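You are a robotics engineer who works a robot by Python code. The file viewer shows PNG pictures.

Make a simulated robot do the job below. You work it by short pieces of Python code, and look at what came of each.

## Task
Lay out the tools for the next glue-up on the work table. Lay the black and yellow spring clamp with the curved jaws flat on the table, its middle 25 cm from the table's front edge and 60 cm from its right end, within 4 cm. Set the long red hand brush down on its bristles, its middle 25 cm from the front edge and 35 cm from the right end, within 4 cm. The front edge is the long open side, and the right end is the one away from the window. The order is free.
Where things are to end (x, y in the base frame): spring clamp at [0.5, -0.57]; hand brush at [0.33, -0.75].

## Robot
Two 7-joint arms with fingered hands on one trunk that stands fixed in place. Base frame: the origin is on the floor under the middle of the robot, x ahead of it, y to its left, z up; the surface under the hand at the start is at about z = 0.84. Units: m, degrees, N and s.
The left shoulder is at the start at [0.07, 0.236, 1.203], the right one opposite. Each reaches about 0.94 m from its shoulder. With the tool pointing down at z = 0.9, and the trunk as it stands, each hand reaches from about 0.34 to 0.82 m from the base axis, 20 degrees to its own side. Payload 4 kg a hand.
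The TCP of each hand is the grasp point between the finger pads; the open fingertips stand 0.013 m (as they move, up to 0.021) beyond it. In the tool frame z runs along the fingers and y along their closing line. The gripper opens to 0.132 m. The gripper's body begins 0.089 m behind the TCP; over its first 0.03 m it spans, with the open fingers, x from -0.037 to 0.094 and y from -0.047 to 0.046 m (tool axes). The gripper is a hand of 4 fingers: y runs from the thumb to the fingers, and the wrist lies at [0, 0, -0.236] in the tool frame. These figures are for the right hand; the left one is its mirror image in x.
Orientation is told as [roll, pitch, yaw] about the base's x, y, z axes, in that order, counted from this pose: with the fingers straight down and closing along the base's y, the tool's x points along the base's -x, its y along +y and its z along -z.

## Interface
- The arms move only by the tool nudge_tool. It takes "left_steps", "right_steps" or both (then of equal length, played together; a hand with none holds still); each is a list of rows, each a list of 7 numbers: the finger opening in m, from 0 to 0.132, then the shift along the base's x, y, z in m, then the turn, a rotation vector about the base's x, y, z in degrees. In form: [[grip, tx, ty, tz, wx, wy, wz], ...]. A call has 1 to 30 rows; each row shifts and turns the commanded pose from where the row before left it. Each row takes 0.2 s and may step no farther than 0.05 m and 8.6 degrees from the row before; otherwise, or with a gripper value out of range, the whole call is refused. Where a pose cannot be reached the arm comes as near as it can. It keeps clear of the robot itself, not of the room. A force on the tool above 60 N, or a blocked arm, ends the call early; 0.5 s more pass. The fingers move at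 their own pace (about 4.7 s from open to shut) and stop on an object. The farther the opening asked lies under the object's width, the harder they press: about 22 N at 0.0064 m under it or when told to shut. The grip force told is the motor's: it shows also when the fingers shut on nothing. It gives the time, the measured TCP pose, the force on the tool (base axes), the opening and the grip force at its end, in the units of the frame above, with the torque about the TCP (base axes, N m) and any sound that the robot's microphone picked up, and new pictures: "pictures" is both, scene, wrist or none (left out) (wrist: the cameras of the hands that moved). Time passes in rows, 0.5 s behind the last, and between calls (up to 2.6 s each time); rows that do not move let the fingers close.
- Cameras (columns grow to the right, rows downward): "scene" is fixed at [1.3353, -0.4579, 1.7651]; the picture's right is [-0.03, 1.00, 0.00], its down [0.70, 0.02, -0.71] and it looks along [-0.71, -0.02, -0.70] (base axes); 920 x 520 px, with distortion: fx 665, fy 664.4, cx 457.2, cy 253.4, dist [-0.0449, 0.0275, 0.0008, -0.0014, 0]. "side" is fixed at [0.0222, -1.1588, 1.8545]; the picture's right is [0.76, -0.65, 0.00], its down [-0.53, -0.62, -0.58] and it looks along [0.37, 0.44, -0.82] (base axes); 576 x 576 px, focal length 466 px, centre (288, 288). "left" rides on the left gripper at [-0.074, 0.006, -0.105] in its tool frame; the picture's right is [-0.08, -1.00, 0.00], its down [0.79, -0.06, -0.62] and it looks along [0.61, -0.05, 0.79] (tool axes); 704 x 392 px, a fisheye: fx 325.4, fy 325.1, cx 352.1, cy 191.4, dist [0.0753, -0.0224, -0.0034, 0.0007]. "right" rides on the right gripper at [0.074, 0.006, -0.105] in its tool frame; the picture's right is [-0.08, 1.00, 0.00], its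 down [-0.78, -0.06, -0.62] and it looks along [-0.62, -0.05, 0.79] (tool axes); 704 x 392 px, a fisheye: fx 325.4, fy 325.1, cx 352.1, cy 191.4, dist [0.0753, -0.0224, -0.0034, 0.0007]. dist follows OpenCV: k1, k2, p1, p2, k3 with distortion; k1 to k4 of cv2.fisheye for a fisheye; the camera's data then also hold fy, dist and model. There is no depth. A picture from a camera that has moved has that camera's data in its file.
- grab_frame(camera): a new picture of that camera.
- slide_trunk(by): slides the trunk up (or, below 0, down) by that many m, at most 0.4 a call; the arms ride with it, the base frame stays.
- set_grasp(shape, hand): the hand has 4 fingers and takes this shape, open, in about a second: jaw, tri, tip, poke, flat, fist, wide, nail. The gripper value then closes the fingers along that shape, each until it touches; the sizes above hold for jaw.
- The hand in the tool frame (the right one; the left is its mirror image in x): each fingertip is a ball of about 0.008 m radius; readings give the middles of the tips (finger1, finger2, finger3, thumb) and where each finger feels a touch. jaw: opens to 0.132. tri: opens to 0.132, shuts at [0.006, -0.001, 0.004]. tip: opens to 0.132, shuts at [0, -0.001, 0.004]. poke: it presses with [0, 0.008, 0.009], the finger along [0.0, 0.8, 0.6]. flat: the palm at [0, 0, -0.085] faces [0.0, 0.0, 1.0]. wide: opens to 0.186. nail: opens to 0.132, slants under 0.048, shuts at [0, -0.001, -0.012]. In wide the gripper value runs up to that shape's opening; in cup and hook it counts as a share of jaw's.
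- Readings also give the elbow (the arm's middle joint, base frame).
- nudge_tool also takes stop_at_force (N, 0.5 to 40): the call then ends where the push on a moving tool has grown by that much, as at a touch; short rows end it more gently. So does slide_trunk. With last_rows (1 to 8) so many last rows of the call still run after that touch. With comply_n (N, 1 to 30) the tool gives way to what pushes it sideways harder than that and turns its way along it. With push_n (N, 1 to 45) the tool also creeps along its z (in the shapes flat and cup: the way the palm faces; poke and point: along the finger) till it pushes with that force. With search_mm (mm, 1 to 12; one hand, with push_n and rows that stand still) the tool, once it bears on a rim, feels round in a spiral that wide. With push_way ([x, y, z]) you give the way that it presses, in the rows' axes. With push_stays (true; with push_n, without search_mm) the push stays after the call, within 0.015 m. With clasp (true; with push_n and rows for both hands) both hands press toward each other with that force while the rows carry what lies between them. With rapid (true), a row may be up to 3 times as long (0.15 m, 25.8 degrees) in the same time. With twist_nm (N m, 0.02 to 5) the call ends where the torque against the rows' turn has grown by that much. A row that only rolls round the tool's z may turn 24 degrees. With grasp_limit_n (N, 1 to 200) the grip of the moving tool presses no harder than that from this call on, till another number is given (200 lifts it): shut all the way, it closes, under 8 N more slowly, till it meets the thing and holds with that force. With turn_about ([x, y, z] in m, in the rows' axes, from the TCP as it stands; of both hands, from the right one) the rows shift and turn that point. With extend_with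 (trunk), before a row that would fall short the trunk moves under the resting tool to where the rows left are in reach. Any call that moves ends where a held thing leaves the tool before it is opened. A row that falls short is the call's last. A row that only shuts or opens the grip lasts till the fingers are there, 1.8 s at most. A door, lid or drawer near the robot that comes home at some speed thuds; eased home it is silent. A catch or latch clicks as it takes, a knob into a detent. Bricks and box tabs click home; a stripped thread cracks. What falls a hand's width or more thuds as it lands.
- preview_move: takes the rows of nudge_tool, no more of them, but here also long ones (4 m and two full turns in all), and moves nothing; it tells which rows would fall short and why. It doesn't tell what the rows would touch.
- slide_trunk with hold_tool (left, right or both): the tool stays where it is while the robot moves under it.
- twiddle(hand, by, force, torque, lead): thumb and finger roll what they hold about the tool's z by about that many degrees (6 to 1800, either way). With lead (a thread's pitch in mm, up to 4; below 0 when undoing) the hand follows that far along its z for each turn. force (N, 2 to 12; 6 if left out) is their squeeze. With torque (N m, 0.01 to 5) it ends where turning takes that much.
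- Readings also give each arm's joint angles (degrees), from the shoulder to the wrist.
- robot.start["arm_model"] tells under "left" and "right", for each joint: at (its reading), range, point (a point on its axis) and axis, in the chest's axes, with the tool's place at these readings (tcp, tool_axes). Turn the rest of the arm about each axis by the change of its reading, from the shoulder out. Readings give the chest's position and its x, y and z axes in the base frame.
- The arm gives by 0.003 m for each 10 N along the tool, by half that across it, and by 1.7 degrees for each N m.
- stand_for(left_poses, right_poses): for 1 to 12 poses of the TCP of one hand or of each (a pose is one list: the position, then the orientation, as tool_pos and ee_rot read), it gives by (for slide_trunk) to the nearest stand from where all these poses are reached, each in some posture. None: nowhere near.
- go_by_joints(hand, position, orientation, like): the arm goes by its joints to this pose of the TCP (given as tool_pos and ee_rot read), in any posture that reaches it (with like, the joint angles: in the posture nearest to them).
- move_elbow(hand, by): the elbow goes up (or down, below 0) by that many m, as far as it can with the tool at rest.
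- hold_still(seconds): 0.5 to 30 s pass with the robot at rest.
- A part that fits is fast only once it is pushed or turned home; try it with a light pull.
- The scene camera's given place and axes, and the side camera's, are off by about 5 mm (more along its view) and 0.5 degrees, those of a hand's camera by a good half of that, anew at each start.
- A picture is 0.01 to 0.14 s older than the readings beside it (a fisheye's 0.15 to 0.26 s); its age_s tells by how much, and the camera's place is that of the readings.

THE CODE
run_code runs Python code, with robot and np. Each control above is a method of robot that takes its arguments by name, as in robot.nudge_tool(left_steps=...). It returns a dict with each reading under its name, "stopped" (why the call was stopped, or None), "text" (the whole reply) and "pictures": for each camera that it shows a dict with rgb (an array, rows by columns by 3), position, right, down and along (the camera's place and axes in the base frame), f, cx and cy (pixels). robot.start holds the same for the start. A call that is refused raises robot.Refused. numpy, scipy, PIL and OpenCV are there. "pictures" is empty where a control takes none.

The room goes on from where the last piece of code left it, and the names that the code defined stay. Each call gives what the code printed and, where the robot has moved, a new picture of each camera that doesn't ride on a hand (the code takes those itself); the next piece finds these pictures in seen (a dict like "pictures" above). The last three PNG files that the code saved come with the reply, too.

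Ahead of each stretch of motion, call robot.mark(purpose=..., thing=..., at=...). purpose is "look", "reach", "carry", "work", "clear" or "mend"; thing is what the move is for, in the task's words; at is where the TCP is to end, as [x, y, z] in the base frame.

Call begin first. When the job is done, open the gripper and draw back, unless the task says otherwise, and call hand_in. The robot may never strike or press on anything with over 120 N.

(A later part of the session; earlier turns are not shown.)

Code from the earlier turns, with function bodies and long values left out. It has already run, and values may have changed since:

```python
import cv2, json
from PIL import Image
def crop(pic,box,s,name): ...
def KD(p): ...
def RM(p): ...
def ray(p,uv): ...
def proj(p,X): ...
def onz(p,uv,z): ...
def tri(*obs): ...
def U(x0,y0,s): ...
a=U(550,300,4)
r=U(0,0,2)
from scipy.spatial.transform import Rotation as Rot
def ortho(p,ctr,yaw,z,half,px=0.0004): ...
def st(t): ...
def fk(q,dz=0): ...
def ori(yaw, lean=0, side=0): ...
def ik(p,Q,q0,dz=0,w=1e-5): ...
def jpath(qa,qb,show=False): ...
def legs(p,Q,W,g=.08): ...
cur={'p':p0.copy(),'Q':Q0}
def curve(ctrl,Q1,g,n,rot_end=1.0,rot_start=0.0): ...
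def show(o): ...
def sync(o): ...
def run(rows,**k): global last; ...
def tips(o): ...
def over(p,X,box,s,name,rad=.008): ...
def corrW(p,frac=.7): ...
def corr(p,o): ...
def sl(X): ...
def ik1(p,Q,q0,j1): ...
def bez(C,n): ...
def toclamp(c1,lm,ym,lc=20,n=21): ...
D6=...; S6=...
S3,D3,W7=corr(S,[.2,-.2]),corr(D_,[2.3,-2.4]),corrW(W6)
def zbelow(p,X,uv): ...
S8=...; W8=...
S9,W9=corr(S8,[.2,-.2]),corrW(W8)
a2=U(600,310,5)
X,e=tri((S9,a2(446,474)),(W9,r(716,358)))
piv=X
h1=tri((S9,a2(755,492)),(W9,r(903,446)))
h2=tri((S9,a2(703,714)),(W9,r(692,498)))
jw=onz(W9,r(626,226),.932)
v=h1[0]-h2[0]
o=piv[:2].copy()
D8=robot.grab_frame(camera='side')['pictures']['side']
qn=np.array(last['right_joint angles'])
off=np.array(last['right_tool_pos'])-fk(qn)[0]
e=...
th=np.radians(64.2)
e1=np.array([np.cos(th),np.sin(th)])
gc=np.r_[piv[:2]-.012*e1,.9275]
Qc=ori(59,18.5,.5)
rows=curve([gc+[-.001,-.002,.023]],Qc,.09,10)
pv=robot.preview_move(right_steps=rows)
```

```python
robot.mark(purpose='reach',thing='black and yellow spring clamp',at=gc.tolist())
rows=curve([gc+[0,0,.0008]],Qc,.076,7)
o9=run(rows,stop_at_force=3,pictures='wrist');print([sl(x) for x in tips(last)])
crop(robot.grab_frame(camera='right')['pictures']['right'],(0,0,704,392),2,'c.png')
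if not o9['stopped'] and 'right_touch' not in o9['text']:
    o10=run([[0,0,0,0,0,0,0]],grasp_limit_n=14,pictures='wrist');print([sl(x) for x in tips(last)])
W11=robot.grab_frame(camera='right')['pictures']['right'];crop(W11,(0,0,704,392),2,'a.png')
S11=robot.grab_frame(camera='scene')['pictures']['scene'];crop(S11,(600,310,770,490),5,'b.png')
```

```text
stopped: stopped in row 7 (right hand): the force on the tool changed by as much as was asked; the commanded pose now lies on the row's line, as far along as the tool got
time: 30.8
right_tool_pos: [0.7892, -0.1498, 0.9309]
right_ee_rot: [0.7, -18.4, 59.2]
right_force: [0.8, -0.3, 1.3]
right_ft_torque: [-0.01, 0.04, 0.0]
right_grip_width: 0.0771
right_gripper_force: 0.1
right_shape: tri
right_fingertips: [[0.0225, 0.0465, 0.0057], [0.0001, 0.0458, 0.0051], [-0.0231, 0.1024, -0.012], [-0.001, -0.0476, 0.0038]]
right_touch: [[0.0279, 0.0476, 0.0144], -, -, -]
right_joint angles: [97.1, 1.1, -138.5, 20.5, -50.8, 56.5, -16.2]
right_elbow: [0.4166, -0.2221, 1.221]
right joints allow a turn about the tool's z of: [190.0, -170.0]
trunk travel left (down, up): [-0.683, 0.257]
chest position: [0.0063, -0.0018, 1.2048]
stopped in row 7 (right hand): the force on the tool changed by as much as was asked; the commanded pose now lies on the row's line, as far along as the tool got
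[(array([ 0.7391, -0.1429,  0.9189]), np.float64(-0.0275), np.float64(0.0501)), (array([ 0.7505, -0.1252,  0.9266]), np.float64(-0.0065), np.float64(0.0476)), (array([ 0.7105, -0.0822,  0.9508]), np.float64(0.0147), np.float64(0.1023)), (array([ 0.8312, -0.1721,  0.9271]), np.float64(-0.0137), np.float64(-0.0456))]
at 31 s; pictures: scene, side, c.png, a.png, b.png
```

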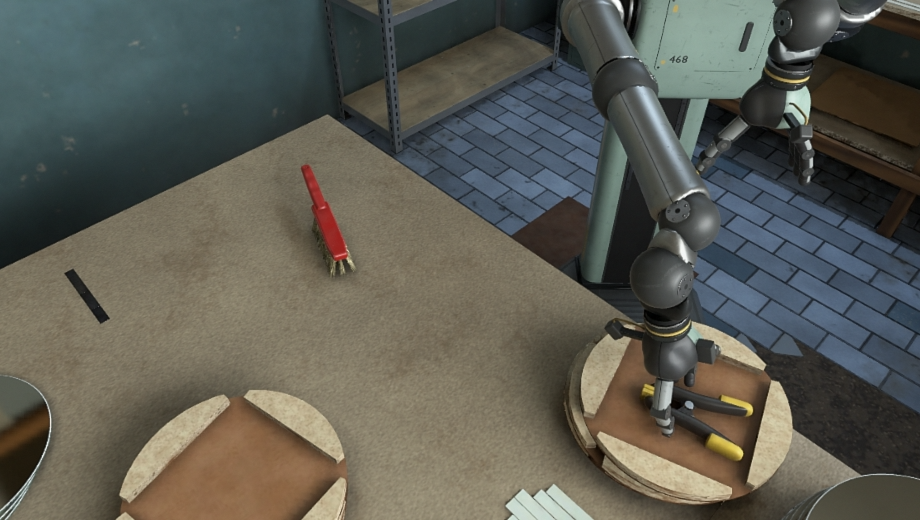

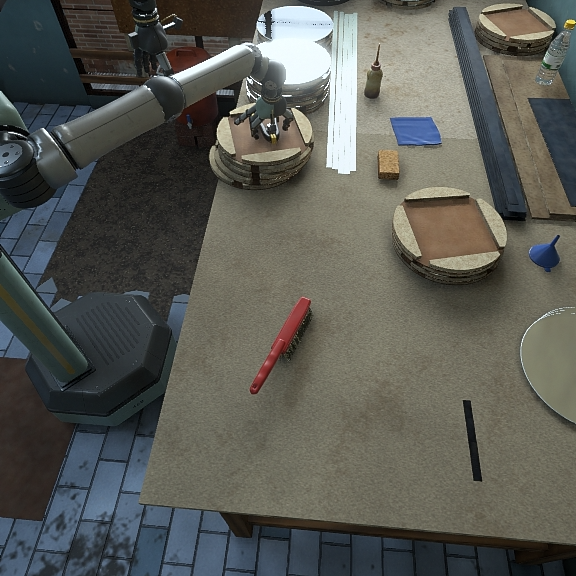

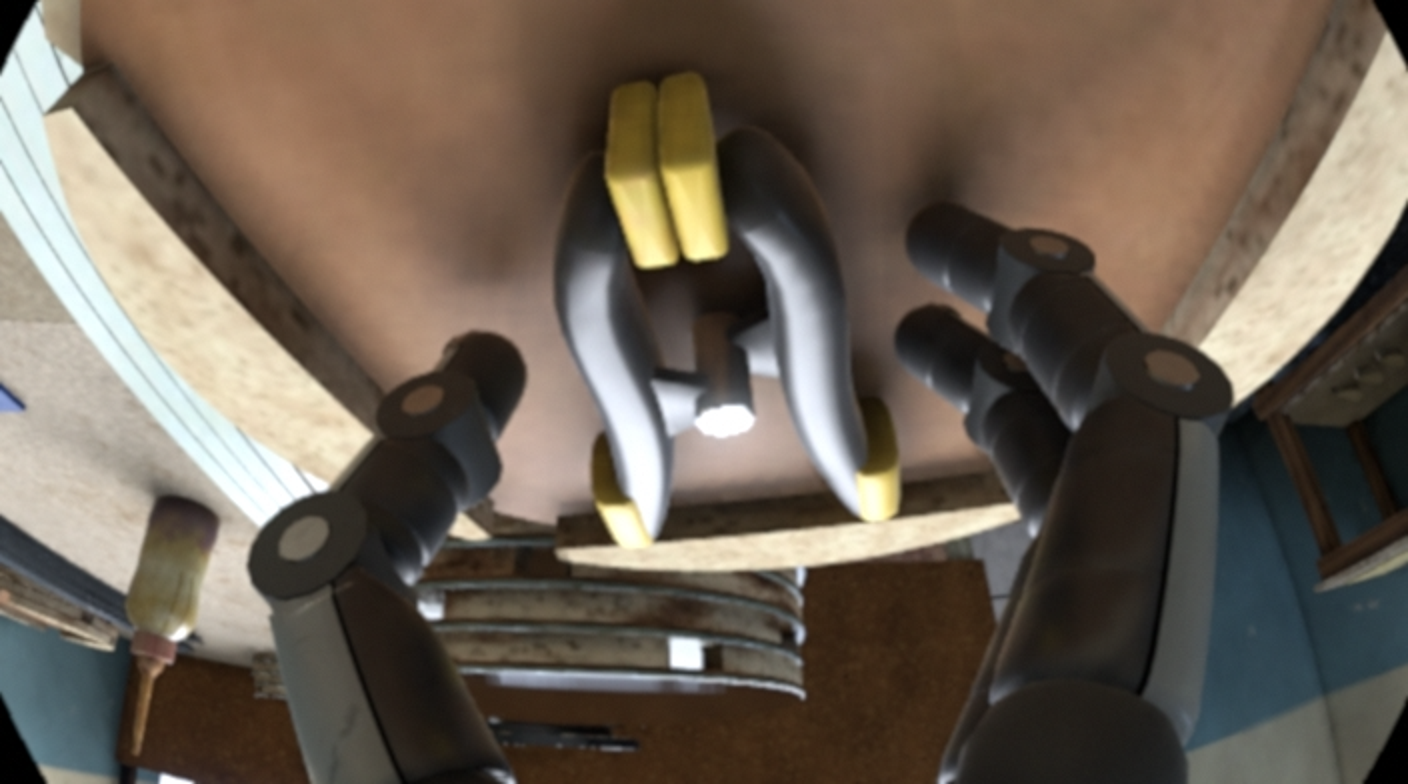

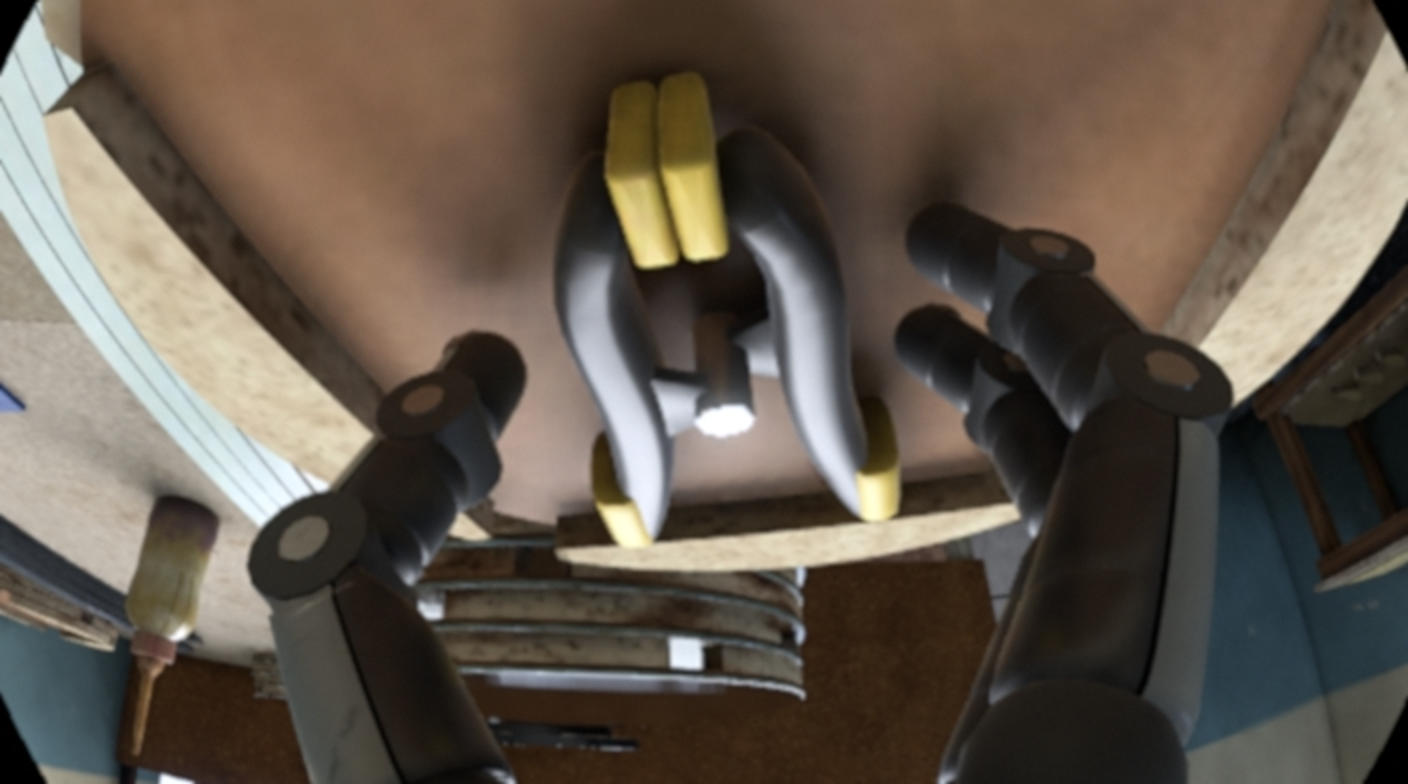

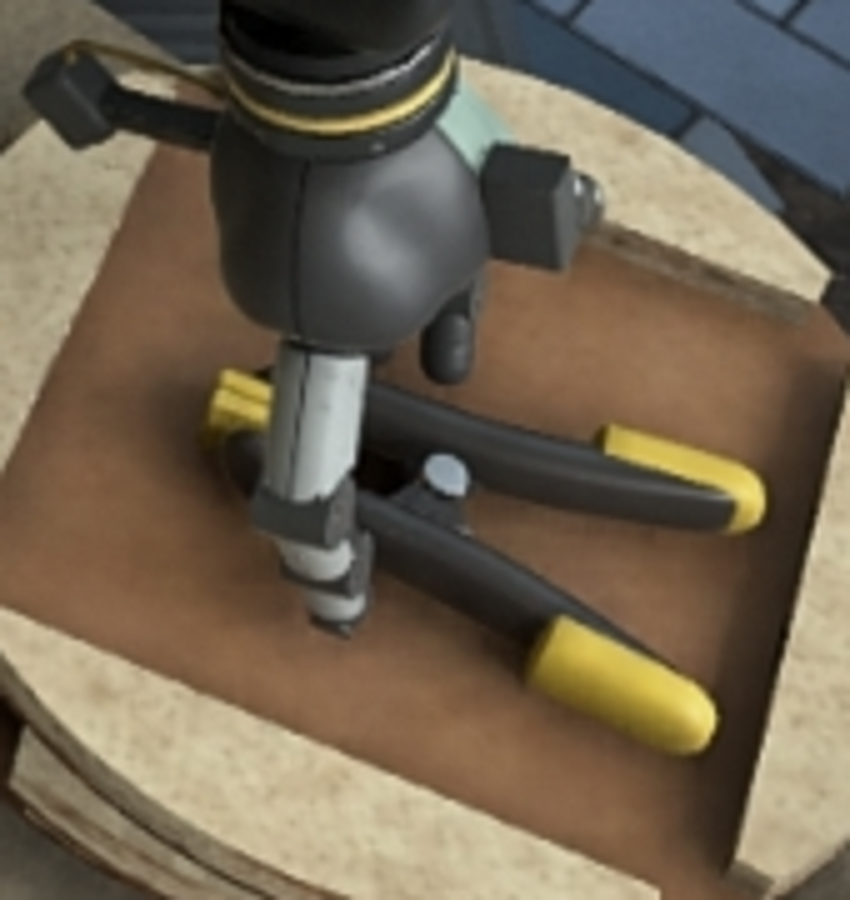

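```python
o10=run([[0,0,0,0,0,0,0]],grasp_limit_n=12,pictures='wrist');print([sl(x) for x in tips(last)])
W11=robot.grab_frame(camera='right')['pictures']['right'];crop(W11,(0,0,704,392),2,'a.png')
S11=robot.grab_frame(camera='scene')['pictures']['scene'];crop(S11,(600,310,770,490),5,'b.png')
```

```text
stopped: None
time: 33.3
right_tool_pos: [0.7892, -0.1497, 0.9309]
right_ee_rot: [0.8, -18.5, 59.0]
right_force: [0.0, -0.1, 0.7]
right_mean force: [-0.23, 0.11, 1.19]
right_ft_torque: [0.02, 0.08, 0.01]
right_grip_width: 0.0486
right_gripper_force: 11.9
right_shape: tri
right_fingertips: [[0.023, 0.0276, 0.0045], [0.0004, 0.0327, 0.005], [-0.0236, 0.0938, -0.0048], [-0.0001, -0.0351, 0.0032]]
right_touch: [[0.0231, 0.0236, 0.0066], [-0.0008, 0.027, 0.0051], -, [0.0007, -0.0288, 0.004]]
right_joint angles: [97.0, 1.1, -138.4, 20.5, -50.9, 56.4, -16.2]
right_elbow: [0.4166, -0.2221, 1.221]
right joints allow a turn about the tool's z of: [190.0, -170.0]
trunk travel left (down, up): [-0.683, 0.257]
chest position: [0.0062, -0.0017, 1.2048]
[(array([ 0.7549, -0.153 ,  0.9197]), np.float64(-0.0297), np.float64(0.0314)), (array([ 0.7617, -0.1319,  0.9265]), np.float64(-0.0077), np.float64(0.0346)), (array([ 0.7194, -0.0839,  0.9442]), np.float64(0.0171), np.float64(0.0935)), (array([ 0.8199, -0.1667,  0.9274]), np.float64(-0.0137), np.float64(-0.033))]
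at 33 s; pictures: scene, side, a.png, b.png
```

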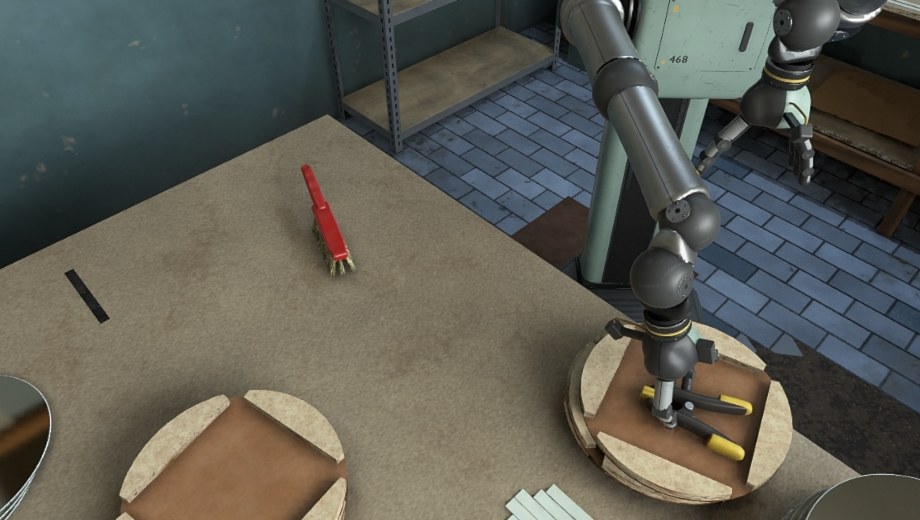

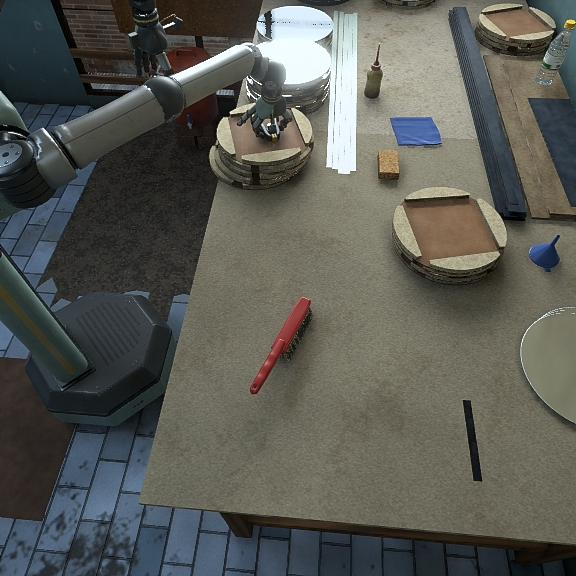

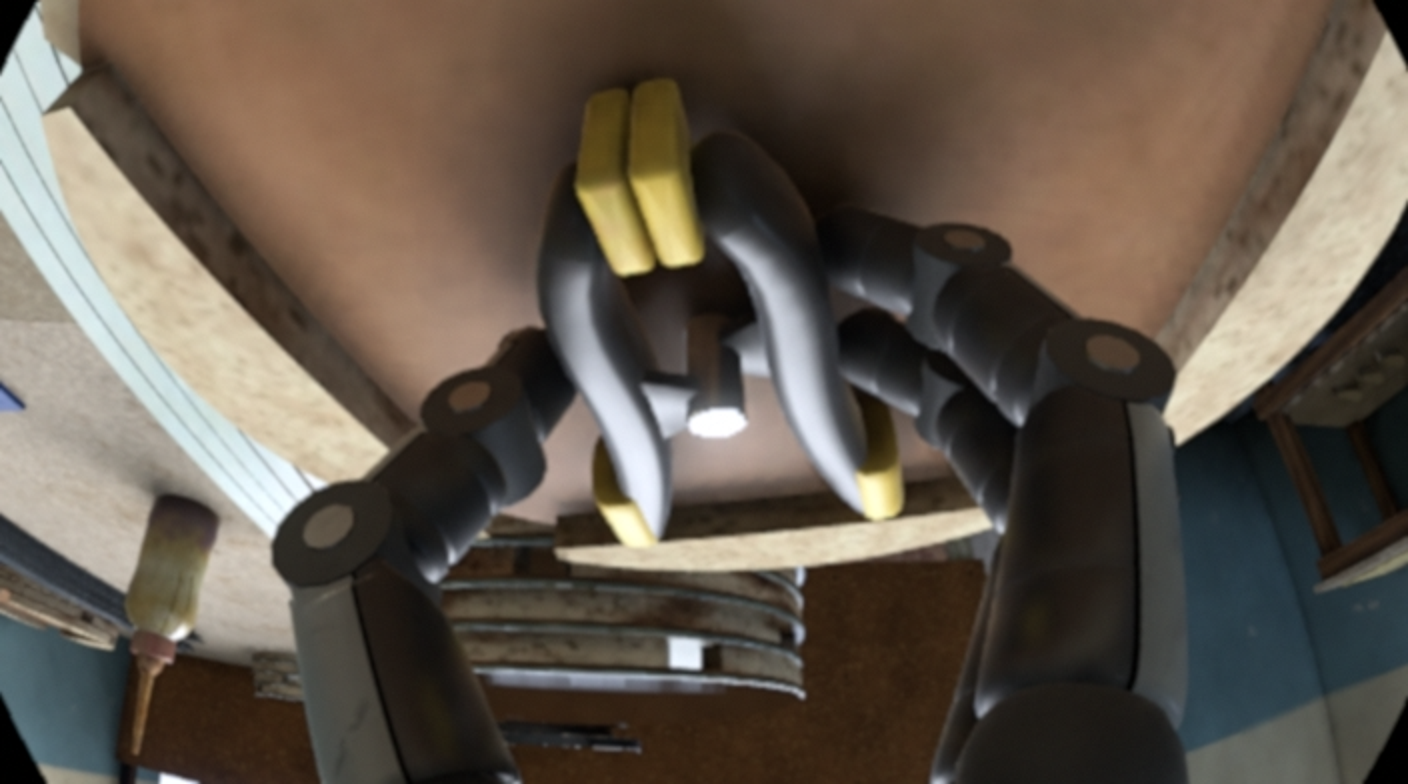

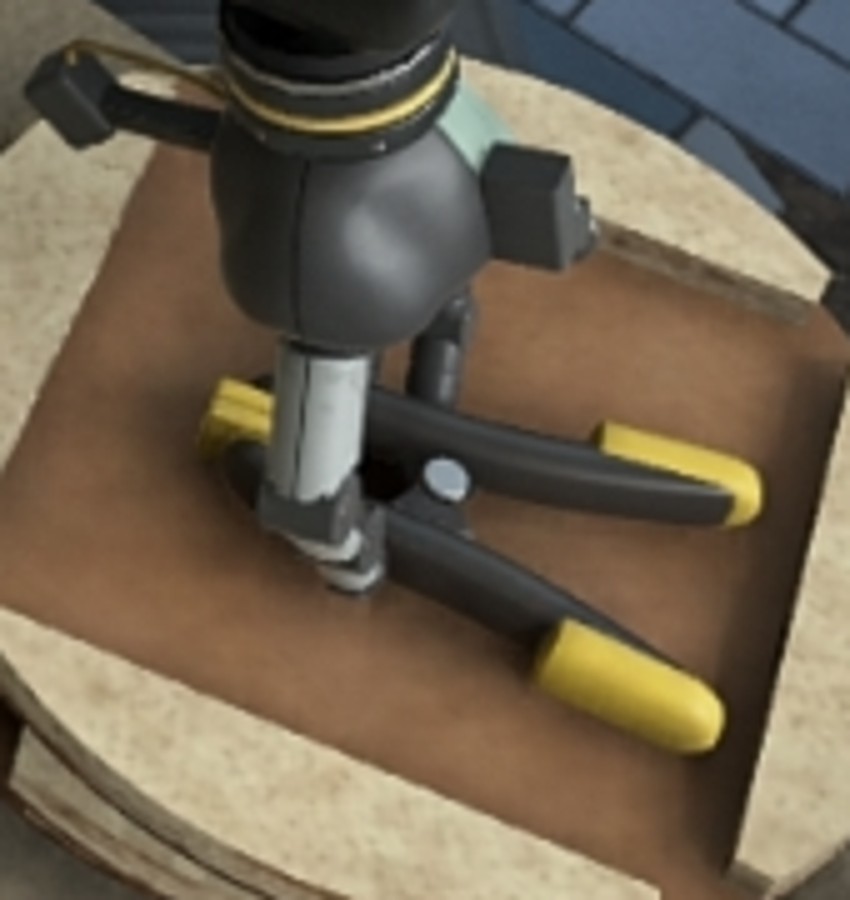

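```python
rows=curve([cur['p']+[0,0,.03],cur['p']+[-.010,-.014,.055]],cur['Q'],0,10)
pv=robot.preview_move(right_steps=rows);print(pv['text'])
if 'every row is in reach' in pv['text']:
    robot.mark(purpose='carry',thing='black and yellow spring clamp',at=[.485,-.579,.862])
    o11=run(rows,pictures='wrist')
    W12=robot.grab_frame(camera='right')['pictures']['right'];crop(W12,(0,0,704,392),2,'a.png')
    S12=robot.grab_frame(camera='scene')['pictures']['scene'];crop(S12,(600,280,770,460),5,'b.png')
```

```text
every row is in reach
right fingertips at the last pose, as now bent (base frame): [[0.746, -0.168, 0.973], [0.753, -0.147, 0.98], [0.711, -0.099, 0.997], [0.811, -0.182, 0.982]]
stopped: None
time: 35.7
right_tool_pos: [0.7789, -0.1652, 0.986]
right_ee_rot: [0.4, -18.5, 59.1]
right_force: [0.2, -0.2, -1.4]
right_ft_torque: [-0.02, 0.03, -0.01]
right_grip_width: 0.0482
right_gripper_force: 12.3
right_shape: tri
right_fingertips: [[0.0237, 0.0279, 0.0048], [0.0004, 0.0327, 0.005], [-0.0222, 0.0791, 0.0039], [-0.0004, -0.0361, 0.0035]]
right_touch: [[0.0212, 0.0223, 0.0045], [-0.0007, 0.0279, 0.0063], -, [0.0005, -0.028, 0.0041]]
right_joint angles: [103.9, 4.7, -134.4, 26.8, -58.6, 54.4, -21.1]
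right_elbow: [0.4141, -0.2429, 1.2663]
right joints allow a turn about the tool's z of: [200.0, -170.0]
trunk travel left (down, up): [-0.683, 0.257]
chest position: [0.0065, -0.0018, 1.2048]
at 36 s; pictures: scene, side, a.png, b.png
```

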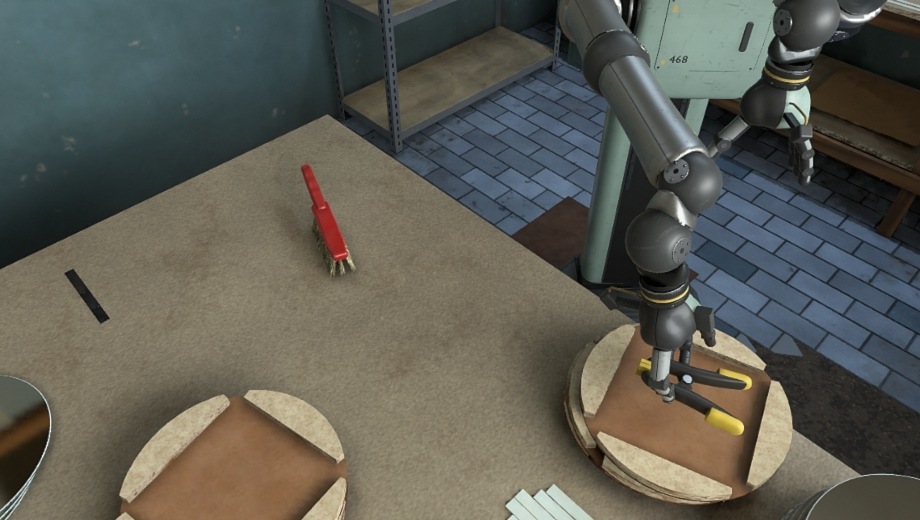

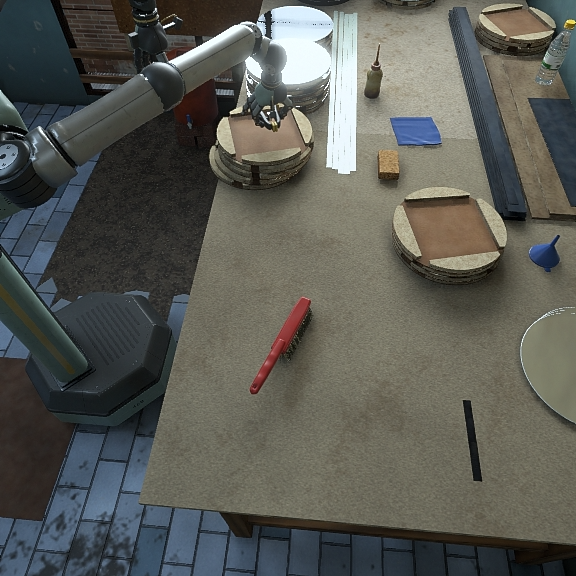

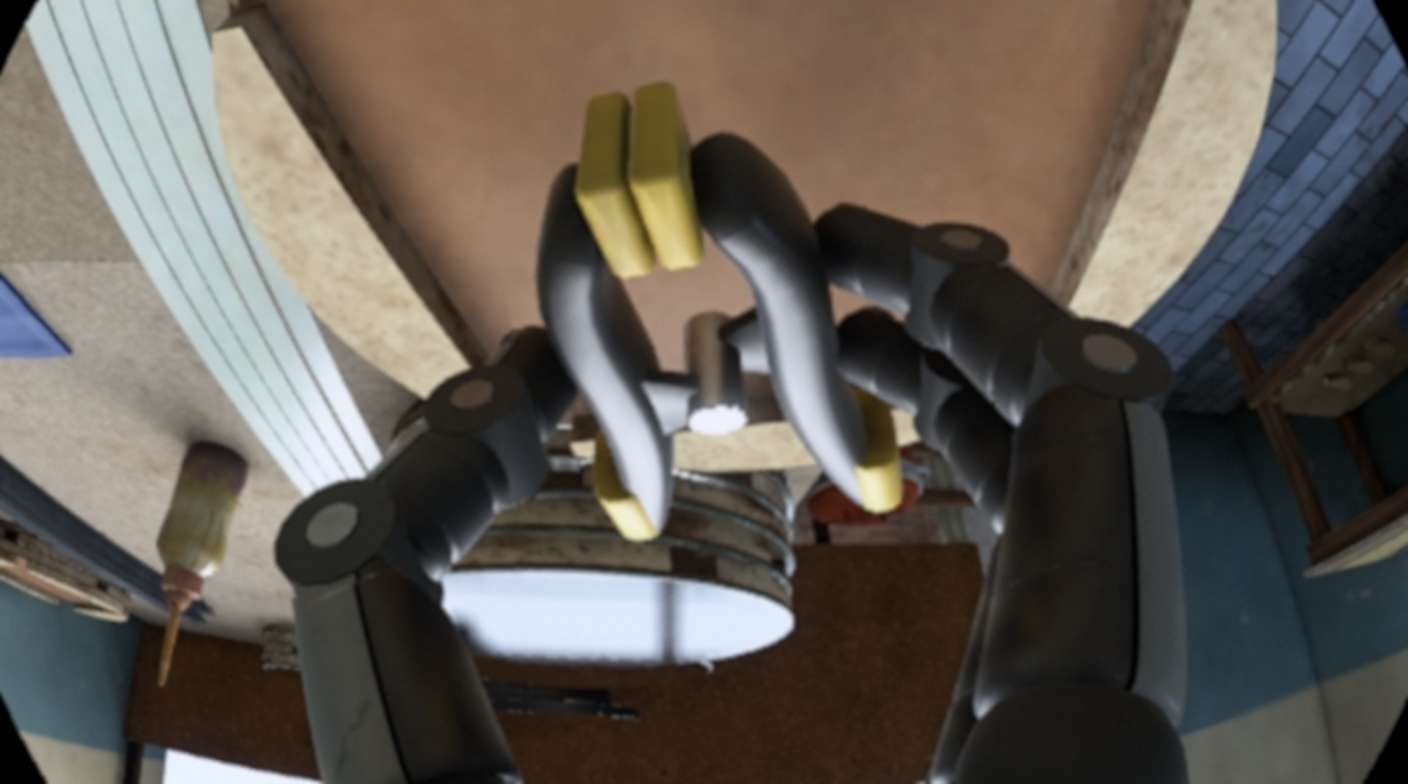

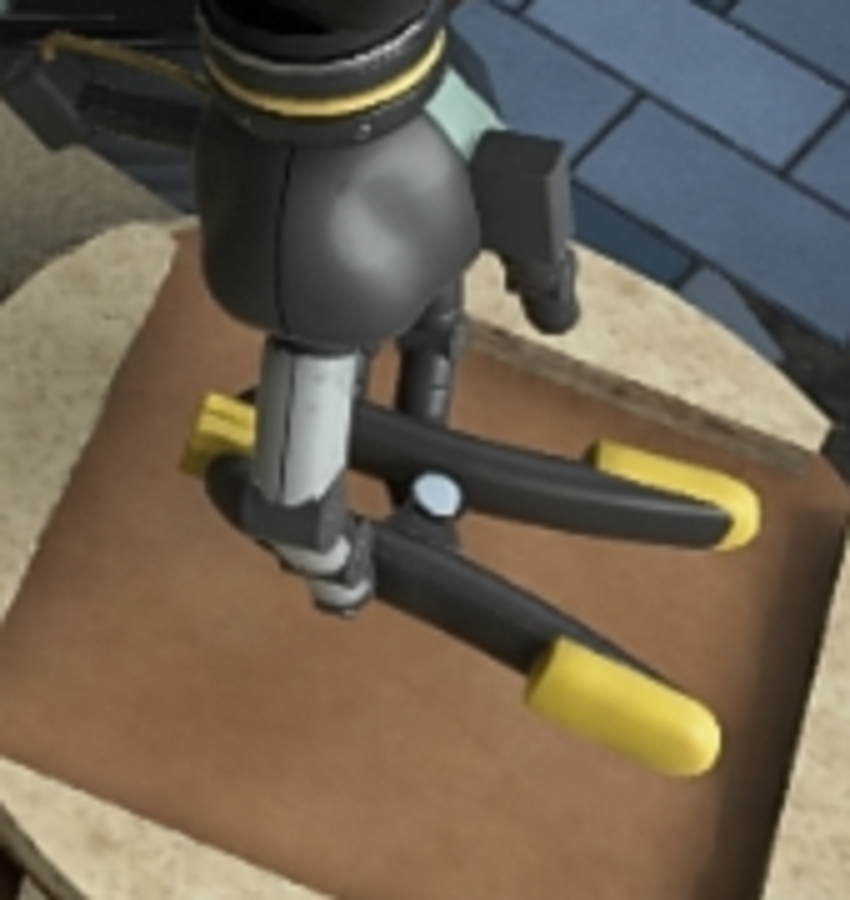

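```python
tc=np.array([.483,-.5795,.882]);Qp=Rot.from_euler('z',-42,degrees=True)*cur['Q']
rows=curve([[.66,-.335,1.02],[.483,-.5795,1.01],tc],Qp,0,26,rot_start=.08,rot_end=.85)
A_=np.array(rows);print(np.linalg.norm(A_[:,1:4],axis=1).max(),np.linalg.norm(A_[:,4:],axis=1).max());print((cur['p']+np.cumsum(A_[:,1:4],0))[::3])
pv=robot.preview_move(right_steps=rows+[[0,0,0,-.025,0,0,0],[.08,-.03,-.01,.13,0,0,0]]);print(pv['text'])
if 'every row is in reach' in pv['text']:
    robot.mark(purpose='carry',thing='black and yellow spring clamp',at=[.483,-.5795,.862])
    o12=run(rows,pictures='wrist')
    W13=robot.grab_frame(camera='right')['pictures']['right'];crop(W13,(0,0,704,392),2,'a.png')
```

```text
0.033901506760729144 3.2873640069633683
[[ 0.778  -0.1655  0.9862]
 [ 0.761  -0.1899  0.9907]
 [ 0.7252 -0.2408  0.9976]
 [ 0.6752 -0.3115  1.0024]
 [ 0.6173 -0.3926  1.0002]
 [ 0.5598 -0.4729  0.9865]
 [ 0.5124 -0.5388  0.9569]
 [ 0.487  -0.574   0.9132]
 [ 0.483  -0.5795  0.8841]]
every row is in reach
right fingertips at the last pose, as now bent (base frame): [[0.427, -0.571, 0.974], [0.446, -0.559, 0.982], [0.453, -0.508, 0.991], [0.466, -0.625, 0.983]]
stopped: None
time: 41.9
right_tool_pos: [0.4849, -0.5817, 0.8809]
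right_ee_rot: [0.7, -18.7, 17.0]
right_force: [0.2, 0.1, -0.6]
right_ft_torque: [-0.01, 0.0, 0.0]
right_grip_width: 0.0482
right_gripper_force: 12.3
right_shape: tri
right_fingertips: [[0.0237, 0.0279, 0.0048], [0.0004, 0.0327, 0.005], [-0.0222, 0.0791, 0.0039], [0.0001, -0.035, 0.0032]]
right_touch: [[0.0208, 0.0226, 0.0049], [-0.0004, 0.0267, 0.0062], -, [0.0006, -0.0286, 0.0042]]
right_joint angles: [108.7, 89.3, -112.8, 91.4, -67.8, 5.3, -14.2]
right_elbow: [0.1051, -0.5787, 1.2054]
right joints allow a turn about the tool's z of: [180.0, -150.0]
trunk travel left (down, up): [-0.683, 0.257]
chest position: [0.004, -0.0023, 1.2041]
at 42 s; pictures: scene, side, a.png
```

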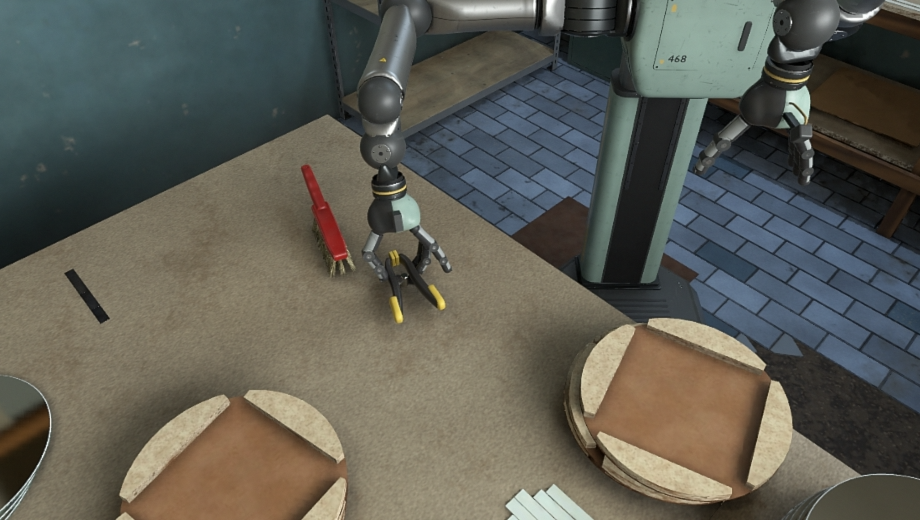

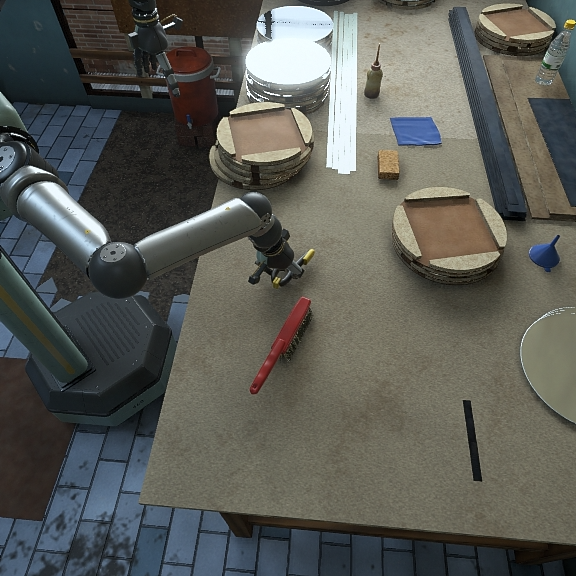

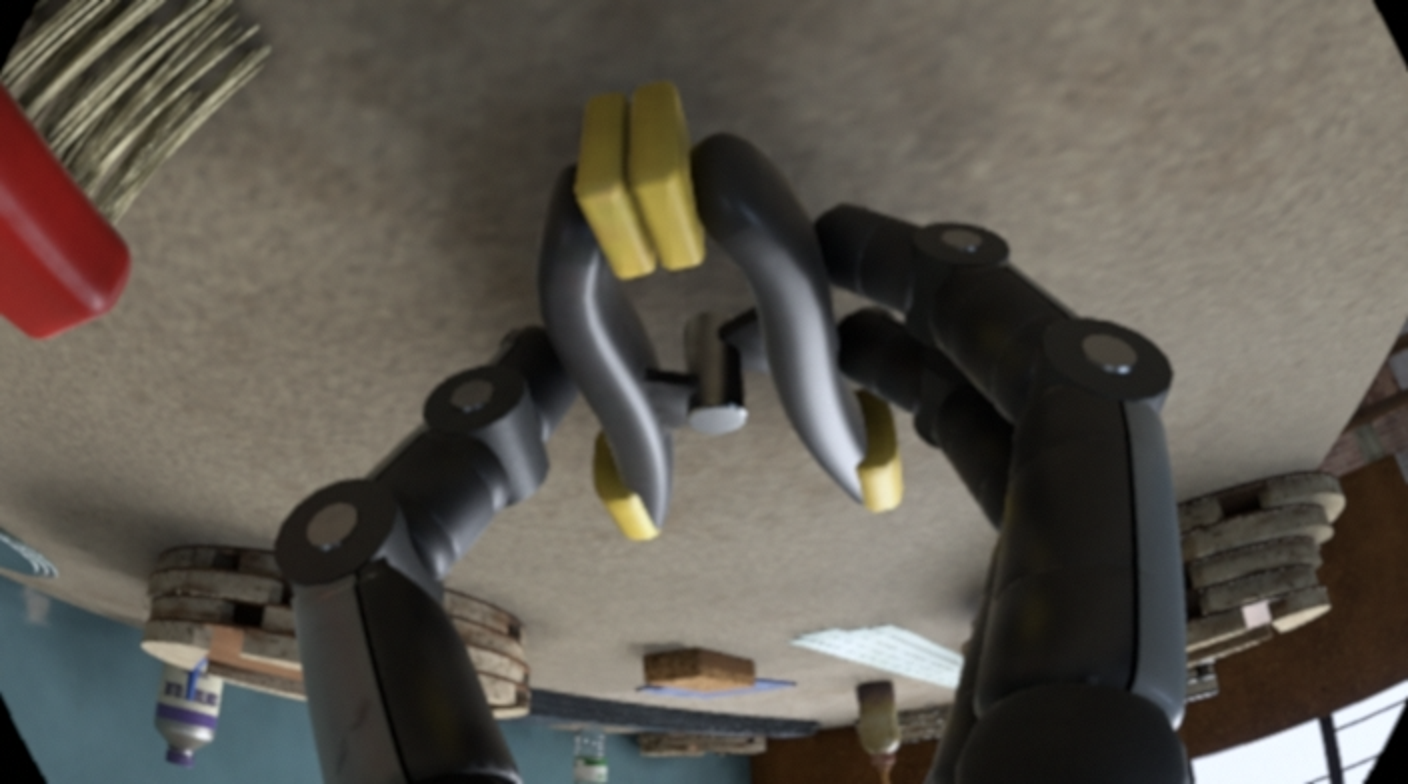

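```python
o13=run([[0,0,0,-.0045,0,0,0]]*3+[[0,0,0,-.002,0,0,0]]*6,stop_at_force=3,pictures='wrist')
crop(robot.grab_frame(camera='right')['pictures']['right'],(0,0,704,392),2,'a.png')
crop(robot.grab_frame(camera='scene')['pictures']['scene'],(320,190,480,345),6,'b.png')
```

```text
stopped: stopped in row 8 (right hand): the force on the tool changed by as much as was asked; the commanded pose now lies on the row's line, as far along as the tool got
time: 43.9
right_tool_pos: [0.4843, -0.5802, 0.863]
right_ee_rot: [0.6, -18.7, 16.9]
right_force: [0.5, -0.3, -0.4]
right_ft_torque: [-0.05, -0.01, 0.01]
right_grip_width: 0.0481
right_gripper_force: 12.2
right_shape: tri
right_fingertips: [[0.0237, 0.0279, 0.0048], [0.0009, 0.0318, 0.0043], [-0.0222, 0.0791, 0.0039], [0.0, -0.0363, 0.0038]]
right_touch: [[0.0212, 0.0221, 0.0047], [-0.0004, 0.0271, 0.0056], -, [0.0007, -0.0295, 0.0039]]
right_joint angles: [106.2, 89.1, -113.9, 91.3, -64.3, 5.2, -14.0]
right_elbow: [0.1077, -0.5805, 1.1997]
right joints allow a turn about the tool's z of: [180.0, -150.0]
trunk travel left (down, up): [-0.683, 0.257]
chest position: [0.004, -0.0023, 1.204]
stopped in row 8 (right hand): the force on the tool changed by as much as was asked; the commanded pose now lies on the row's line, as far along as the tool got
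at 44 s; pictures: scene, side, a.png, b.png
```

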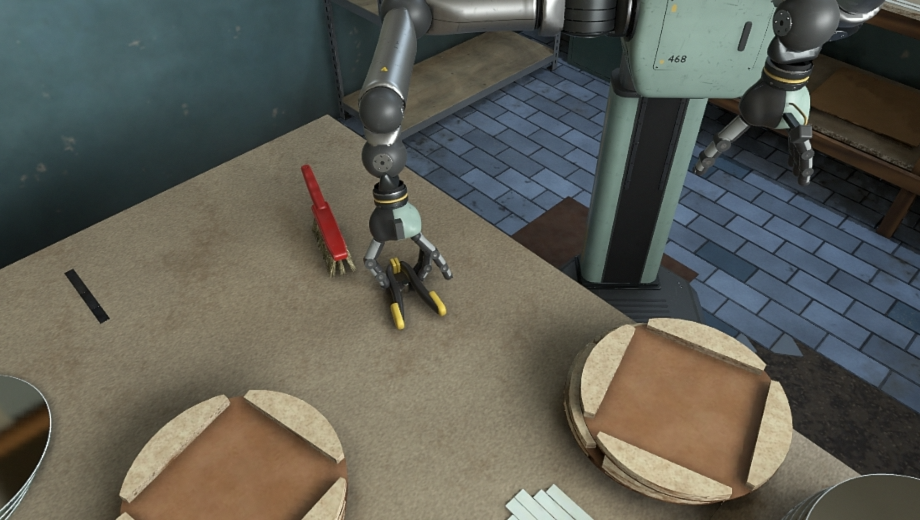

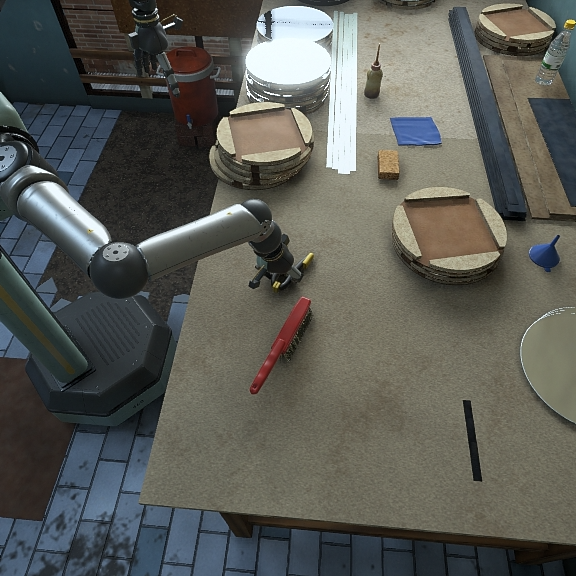

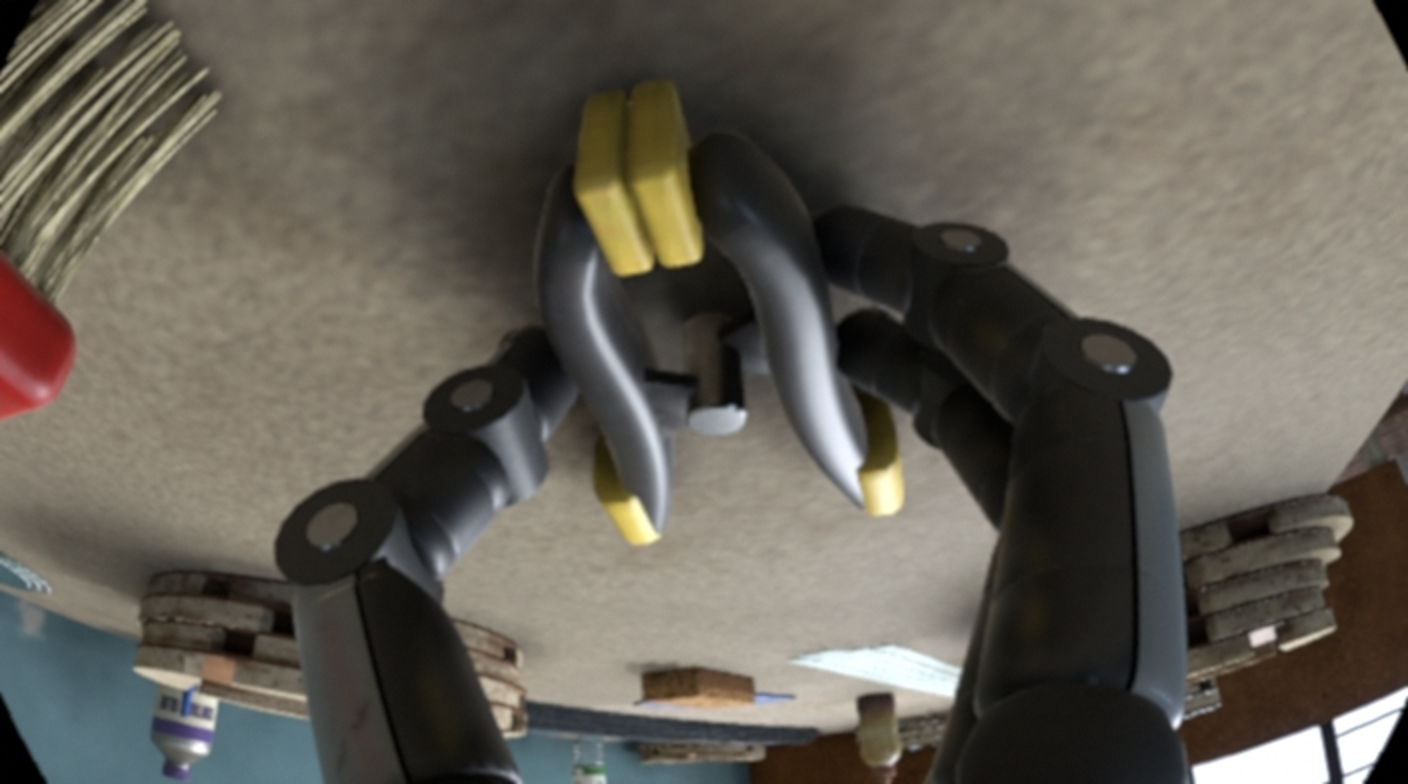

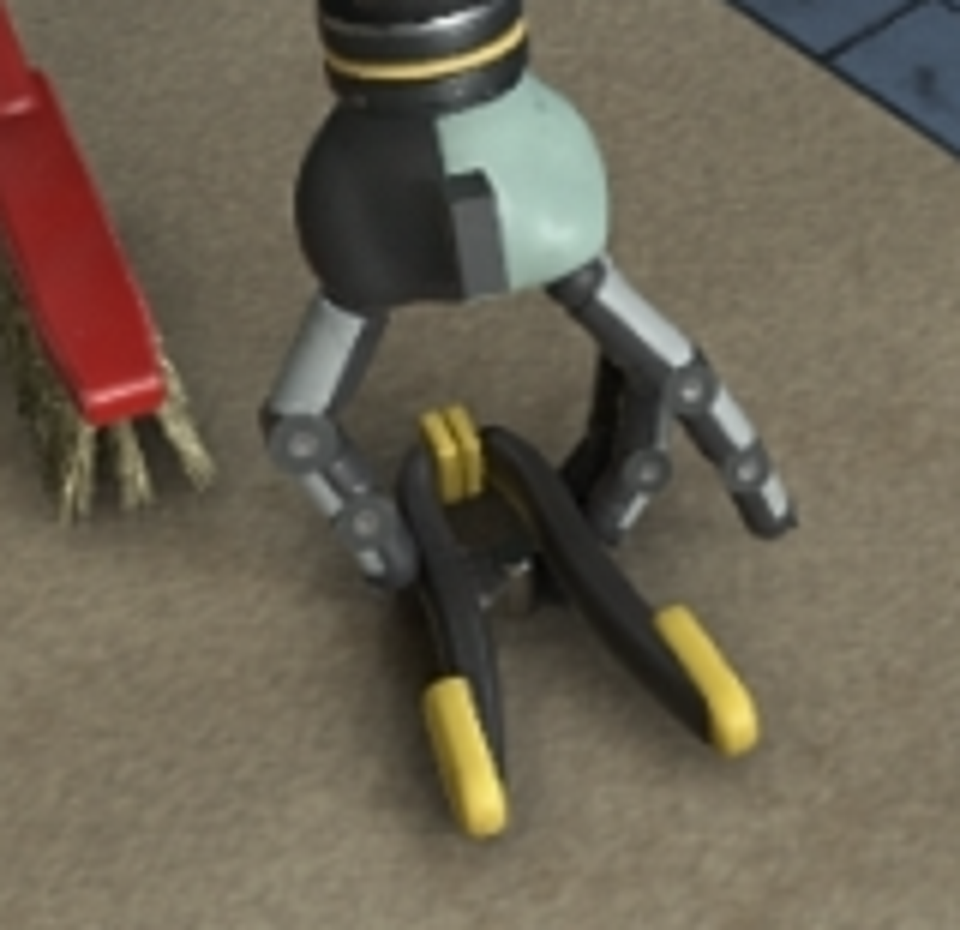

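```python
fin=cur['p']+[-.035,.02,.15]
rows=[[.076,0,0,0,0,0,0]]+curve([cur['p']+[-.01,-.003,.08],fin],cur['Q'],.10,10)
pv=robot.preview_move(right_steps=rows);print(pv['text'])
if 'every row is in reach' in pv['text']:
    robot.mark(purpose='clear',thing='black and yellow spring clamp',at=fin.tolist())
    o14=run(rows,pictures='wrist')
    SF=robot.grab_frame(camera='scene')['pictures']['scene'];DF=robot.grab_frame(camera='side')['pictures']['side'];WF=robot.grab_frame(camera='right')['pictures']['right']
    crop(SF,(280,150,480,345),5,'a.png');crop(DF,(225,235,345,405),6,'b.png');crop(WF,(0,0,704,392),2,'c.png')
```

```text
every row is in reach
right fingertips at the last pose, as now bent (base frame): [[0.422, -0.541, 1.0], [0.441, -0.529, 1.008], [0.448, -0.478, 1.017], [0.461, -0.595, 1.008]]
stopped: None
time: 50.4
right_tool_pos: [0.4512, -0.5575, 1.0129]
right_ee_rot: [0.4, -18.3, 17.0]
right_force: [0.5, 0.6, 0.2]
right_ft_torque: [-0.02, 0.05, 0.02]
right_grip_width: 0.0989
right_gripper_force: 0.1
right_shape: tri
right_fingertips: [[0.0231, 0.0577, 0.0044], [0.0001, 0.0563, 0.0057], [-0.0228, 0.1031, -0.0116], [0.0004, -0.0605, 0.0039]]
right_joint angles: [19.6, 107.9, -17.4, 103.3, -69.7, 19.4, -3.3]
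right_elbow: [0.0692, -0.5685, 1.3057]
right joints allow a turn about the tool's z of: [180.0, -190.0]
trunk travel left (down, up): [-0.683, 0.257]
chest position: [0.005, -0.0016, 1.2041]
at 50 s; pictures: scene, side, a.png, b.png, c.png
```

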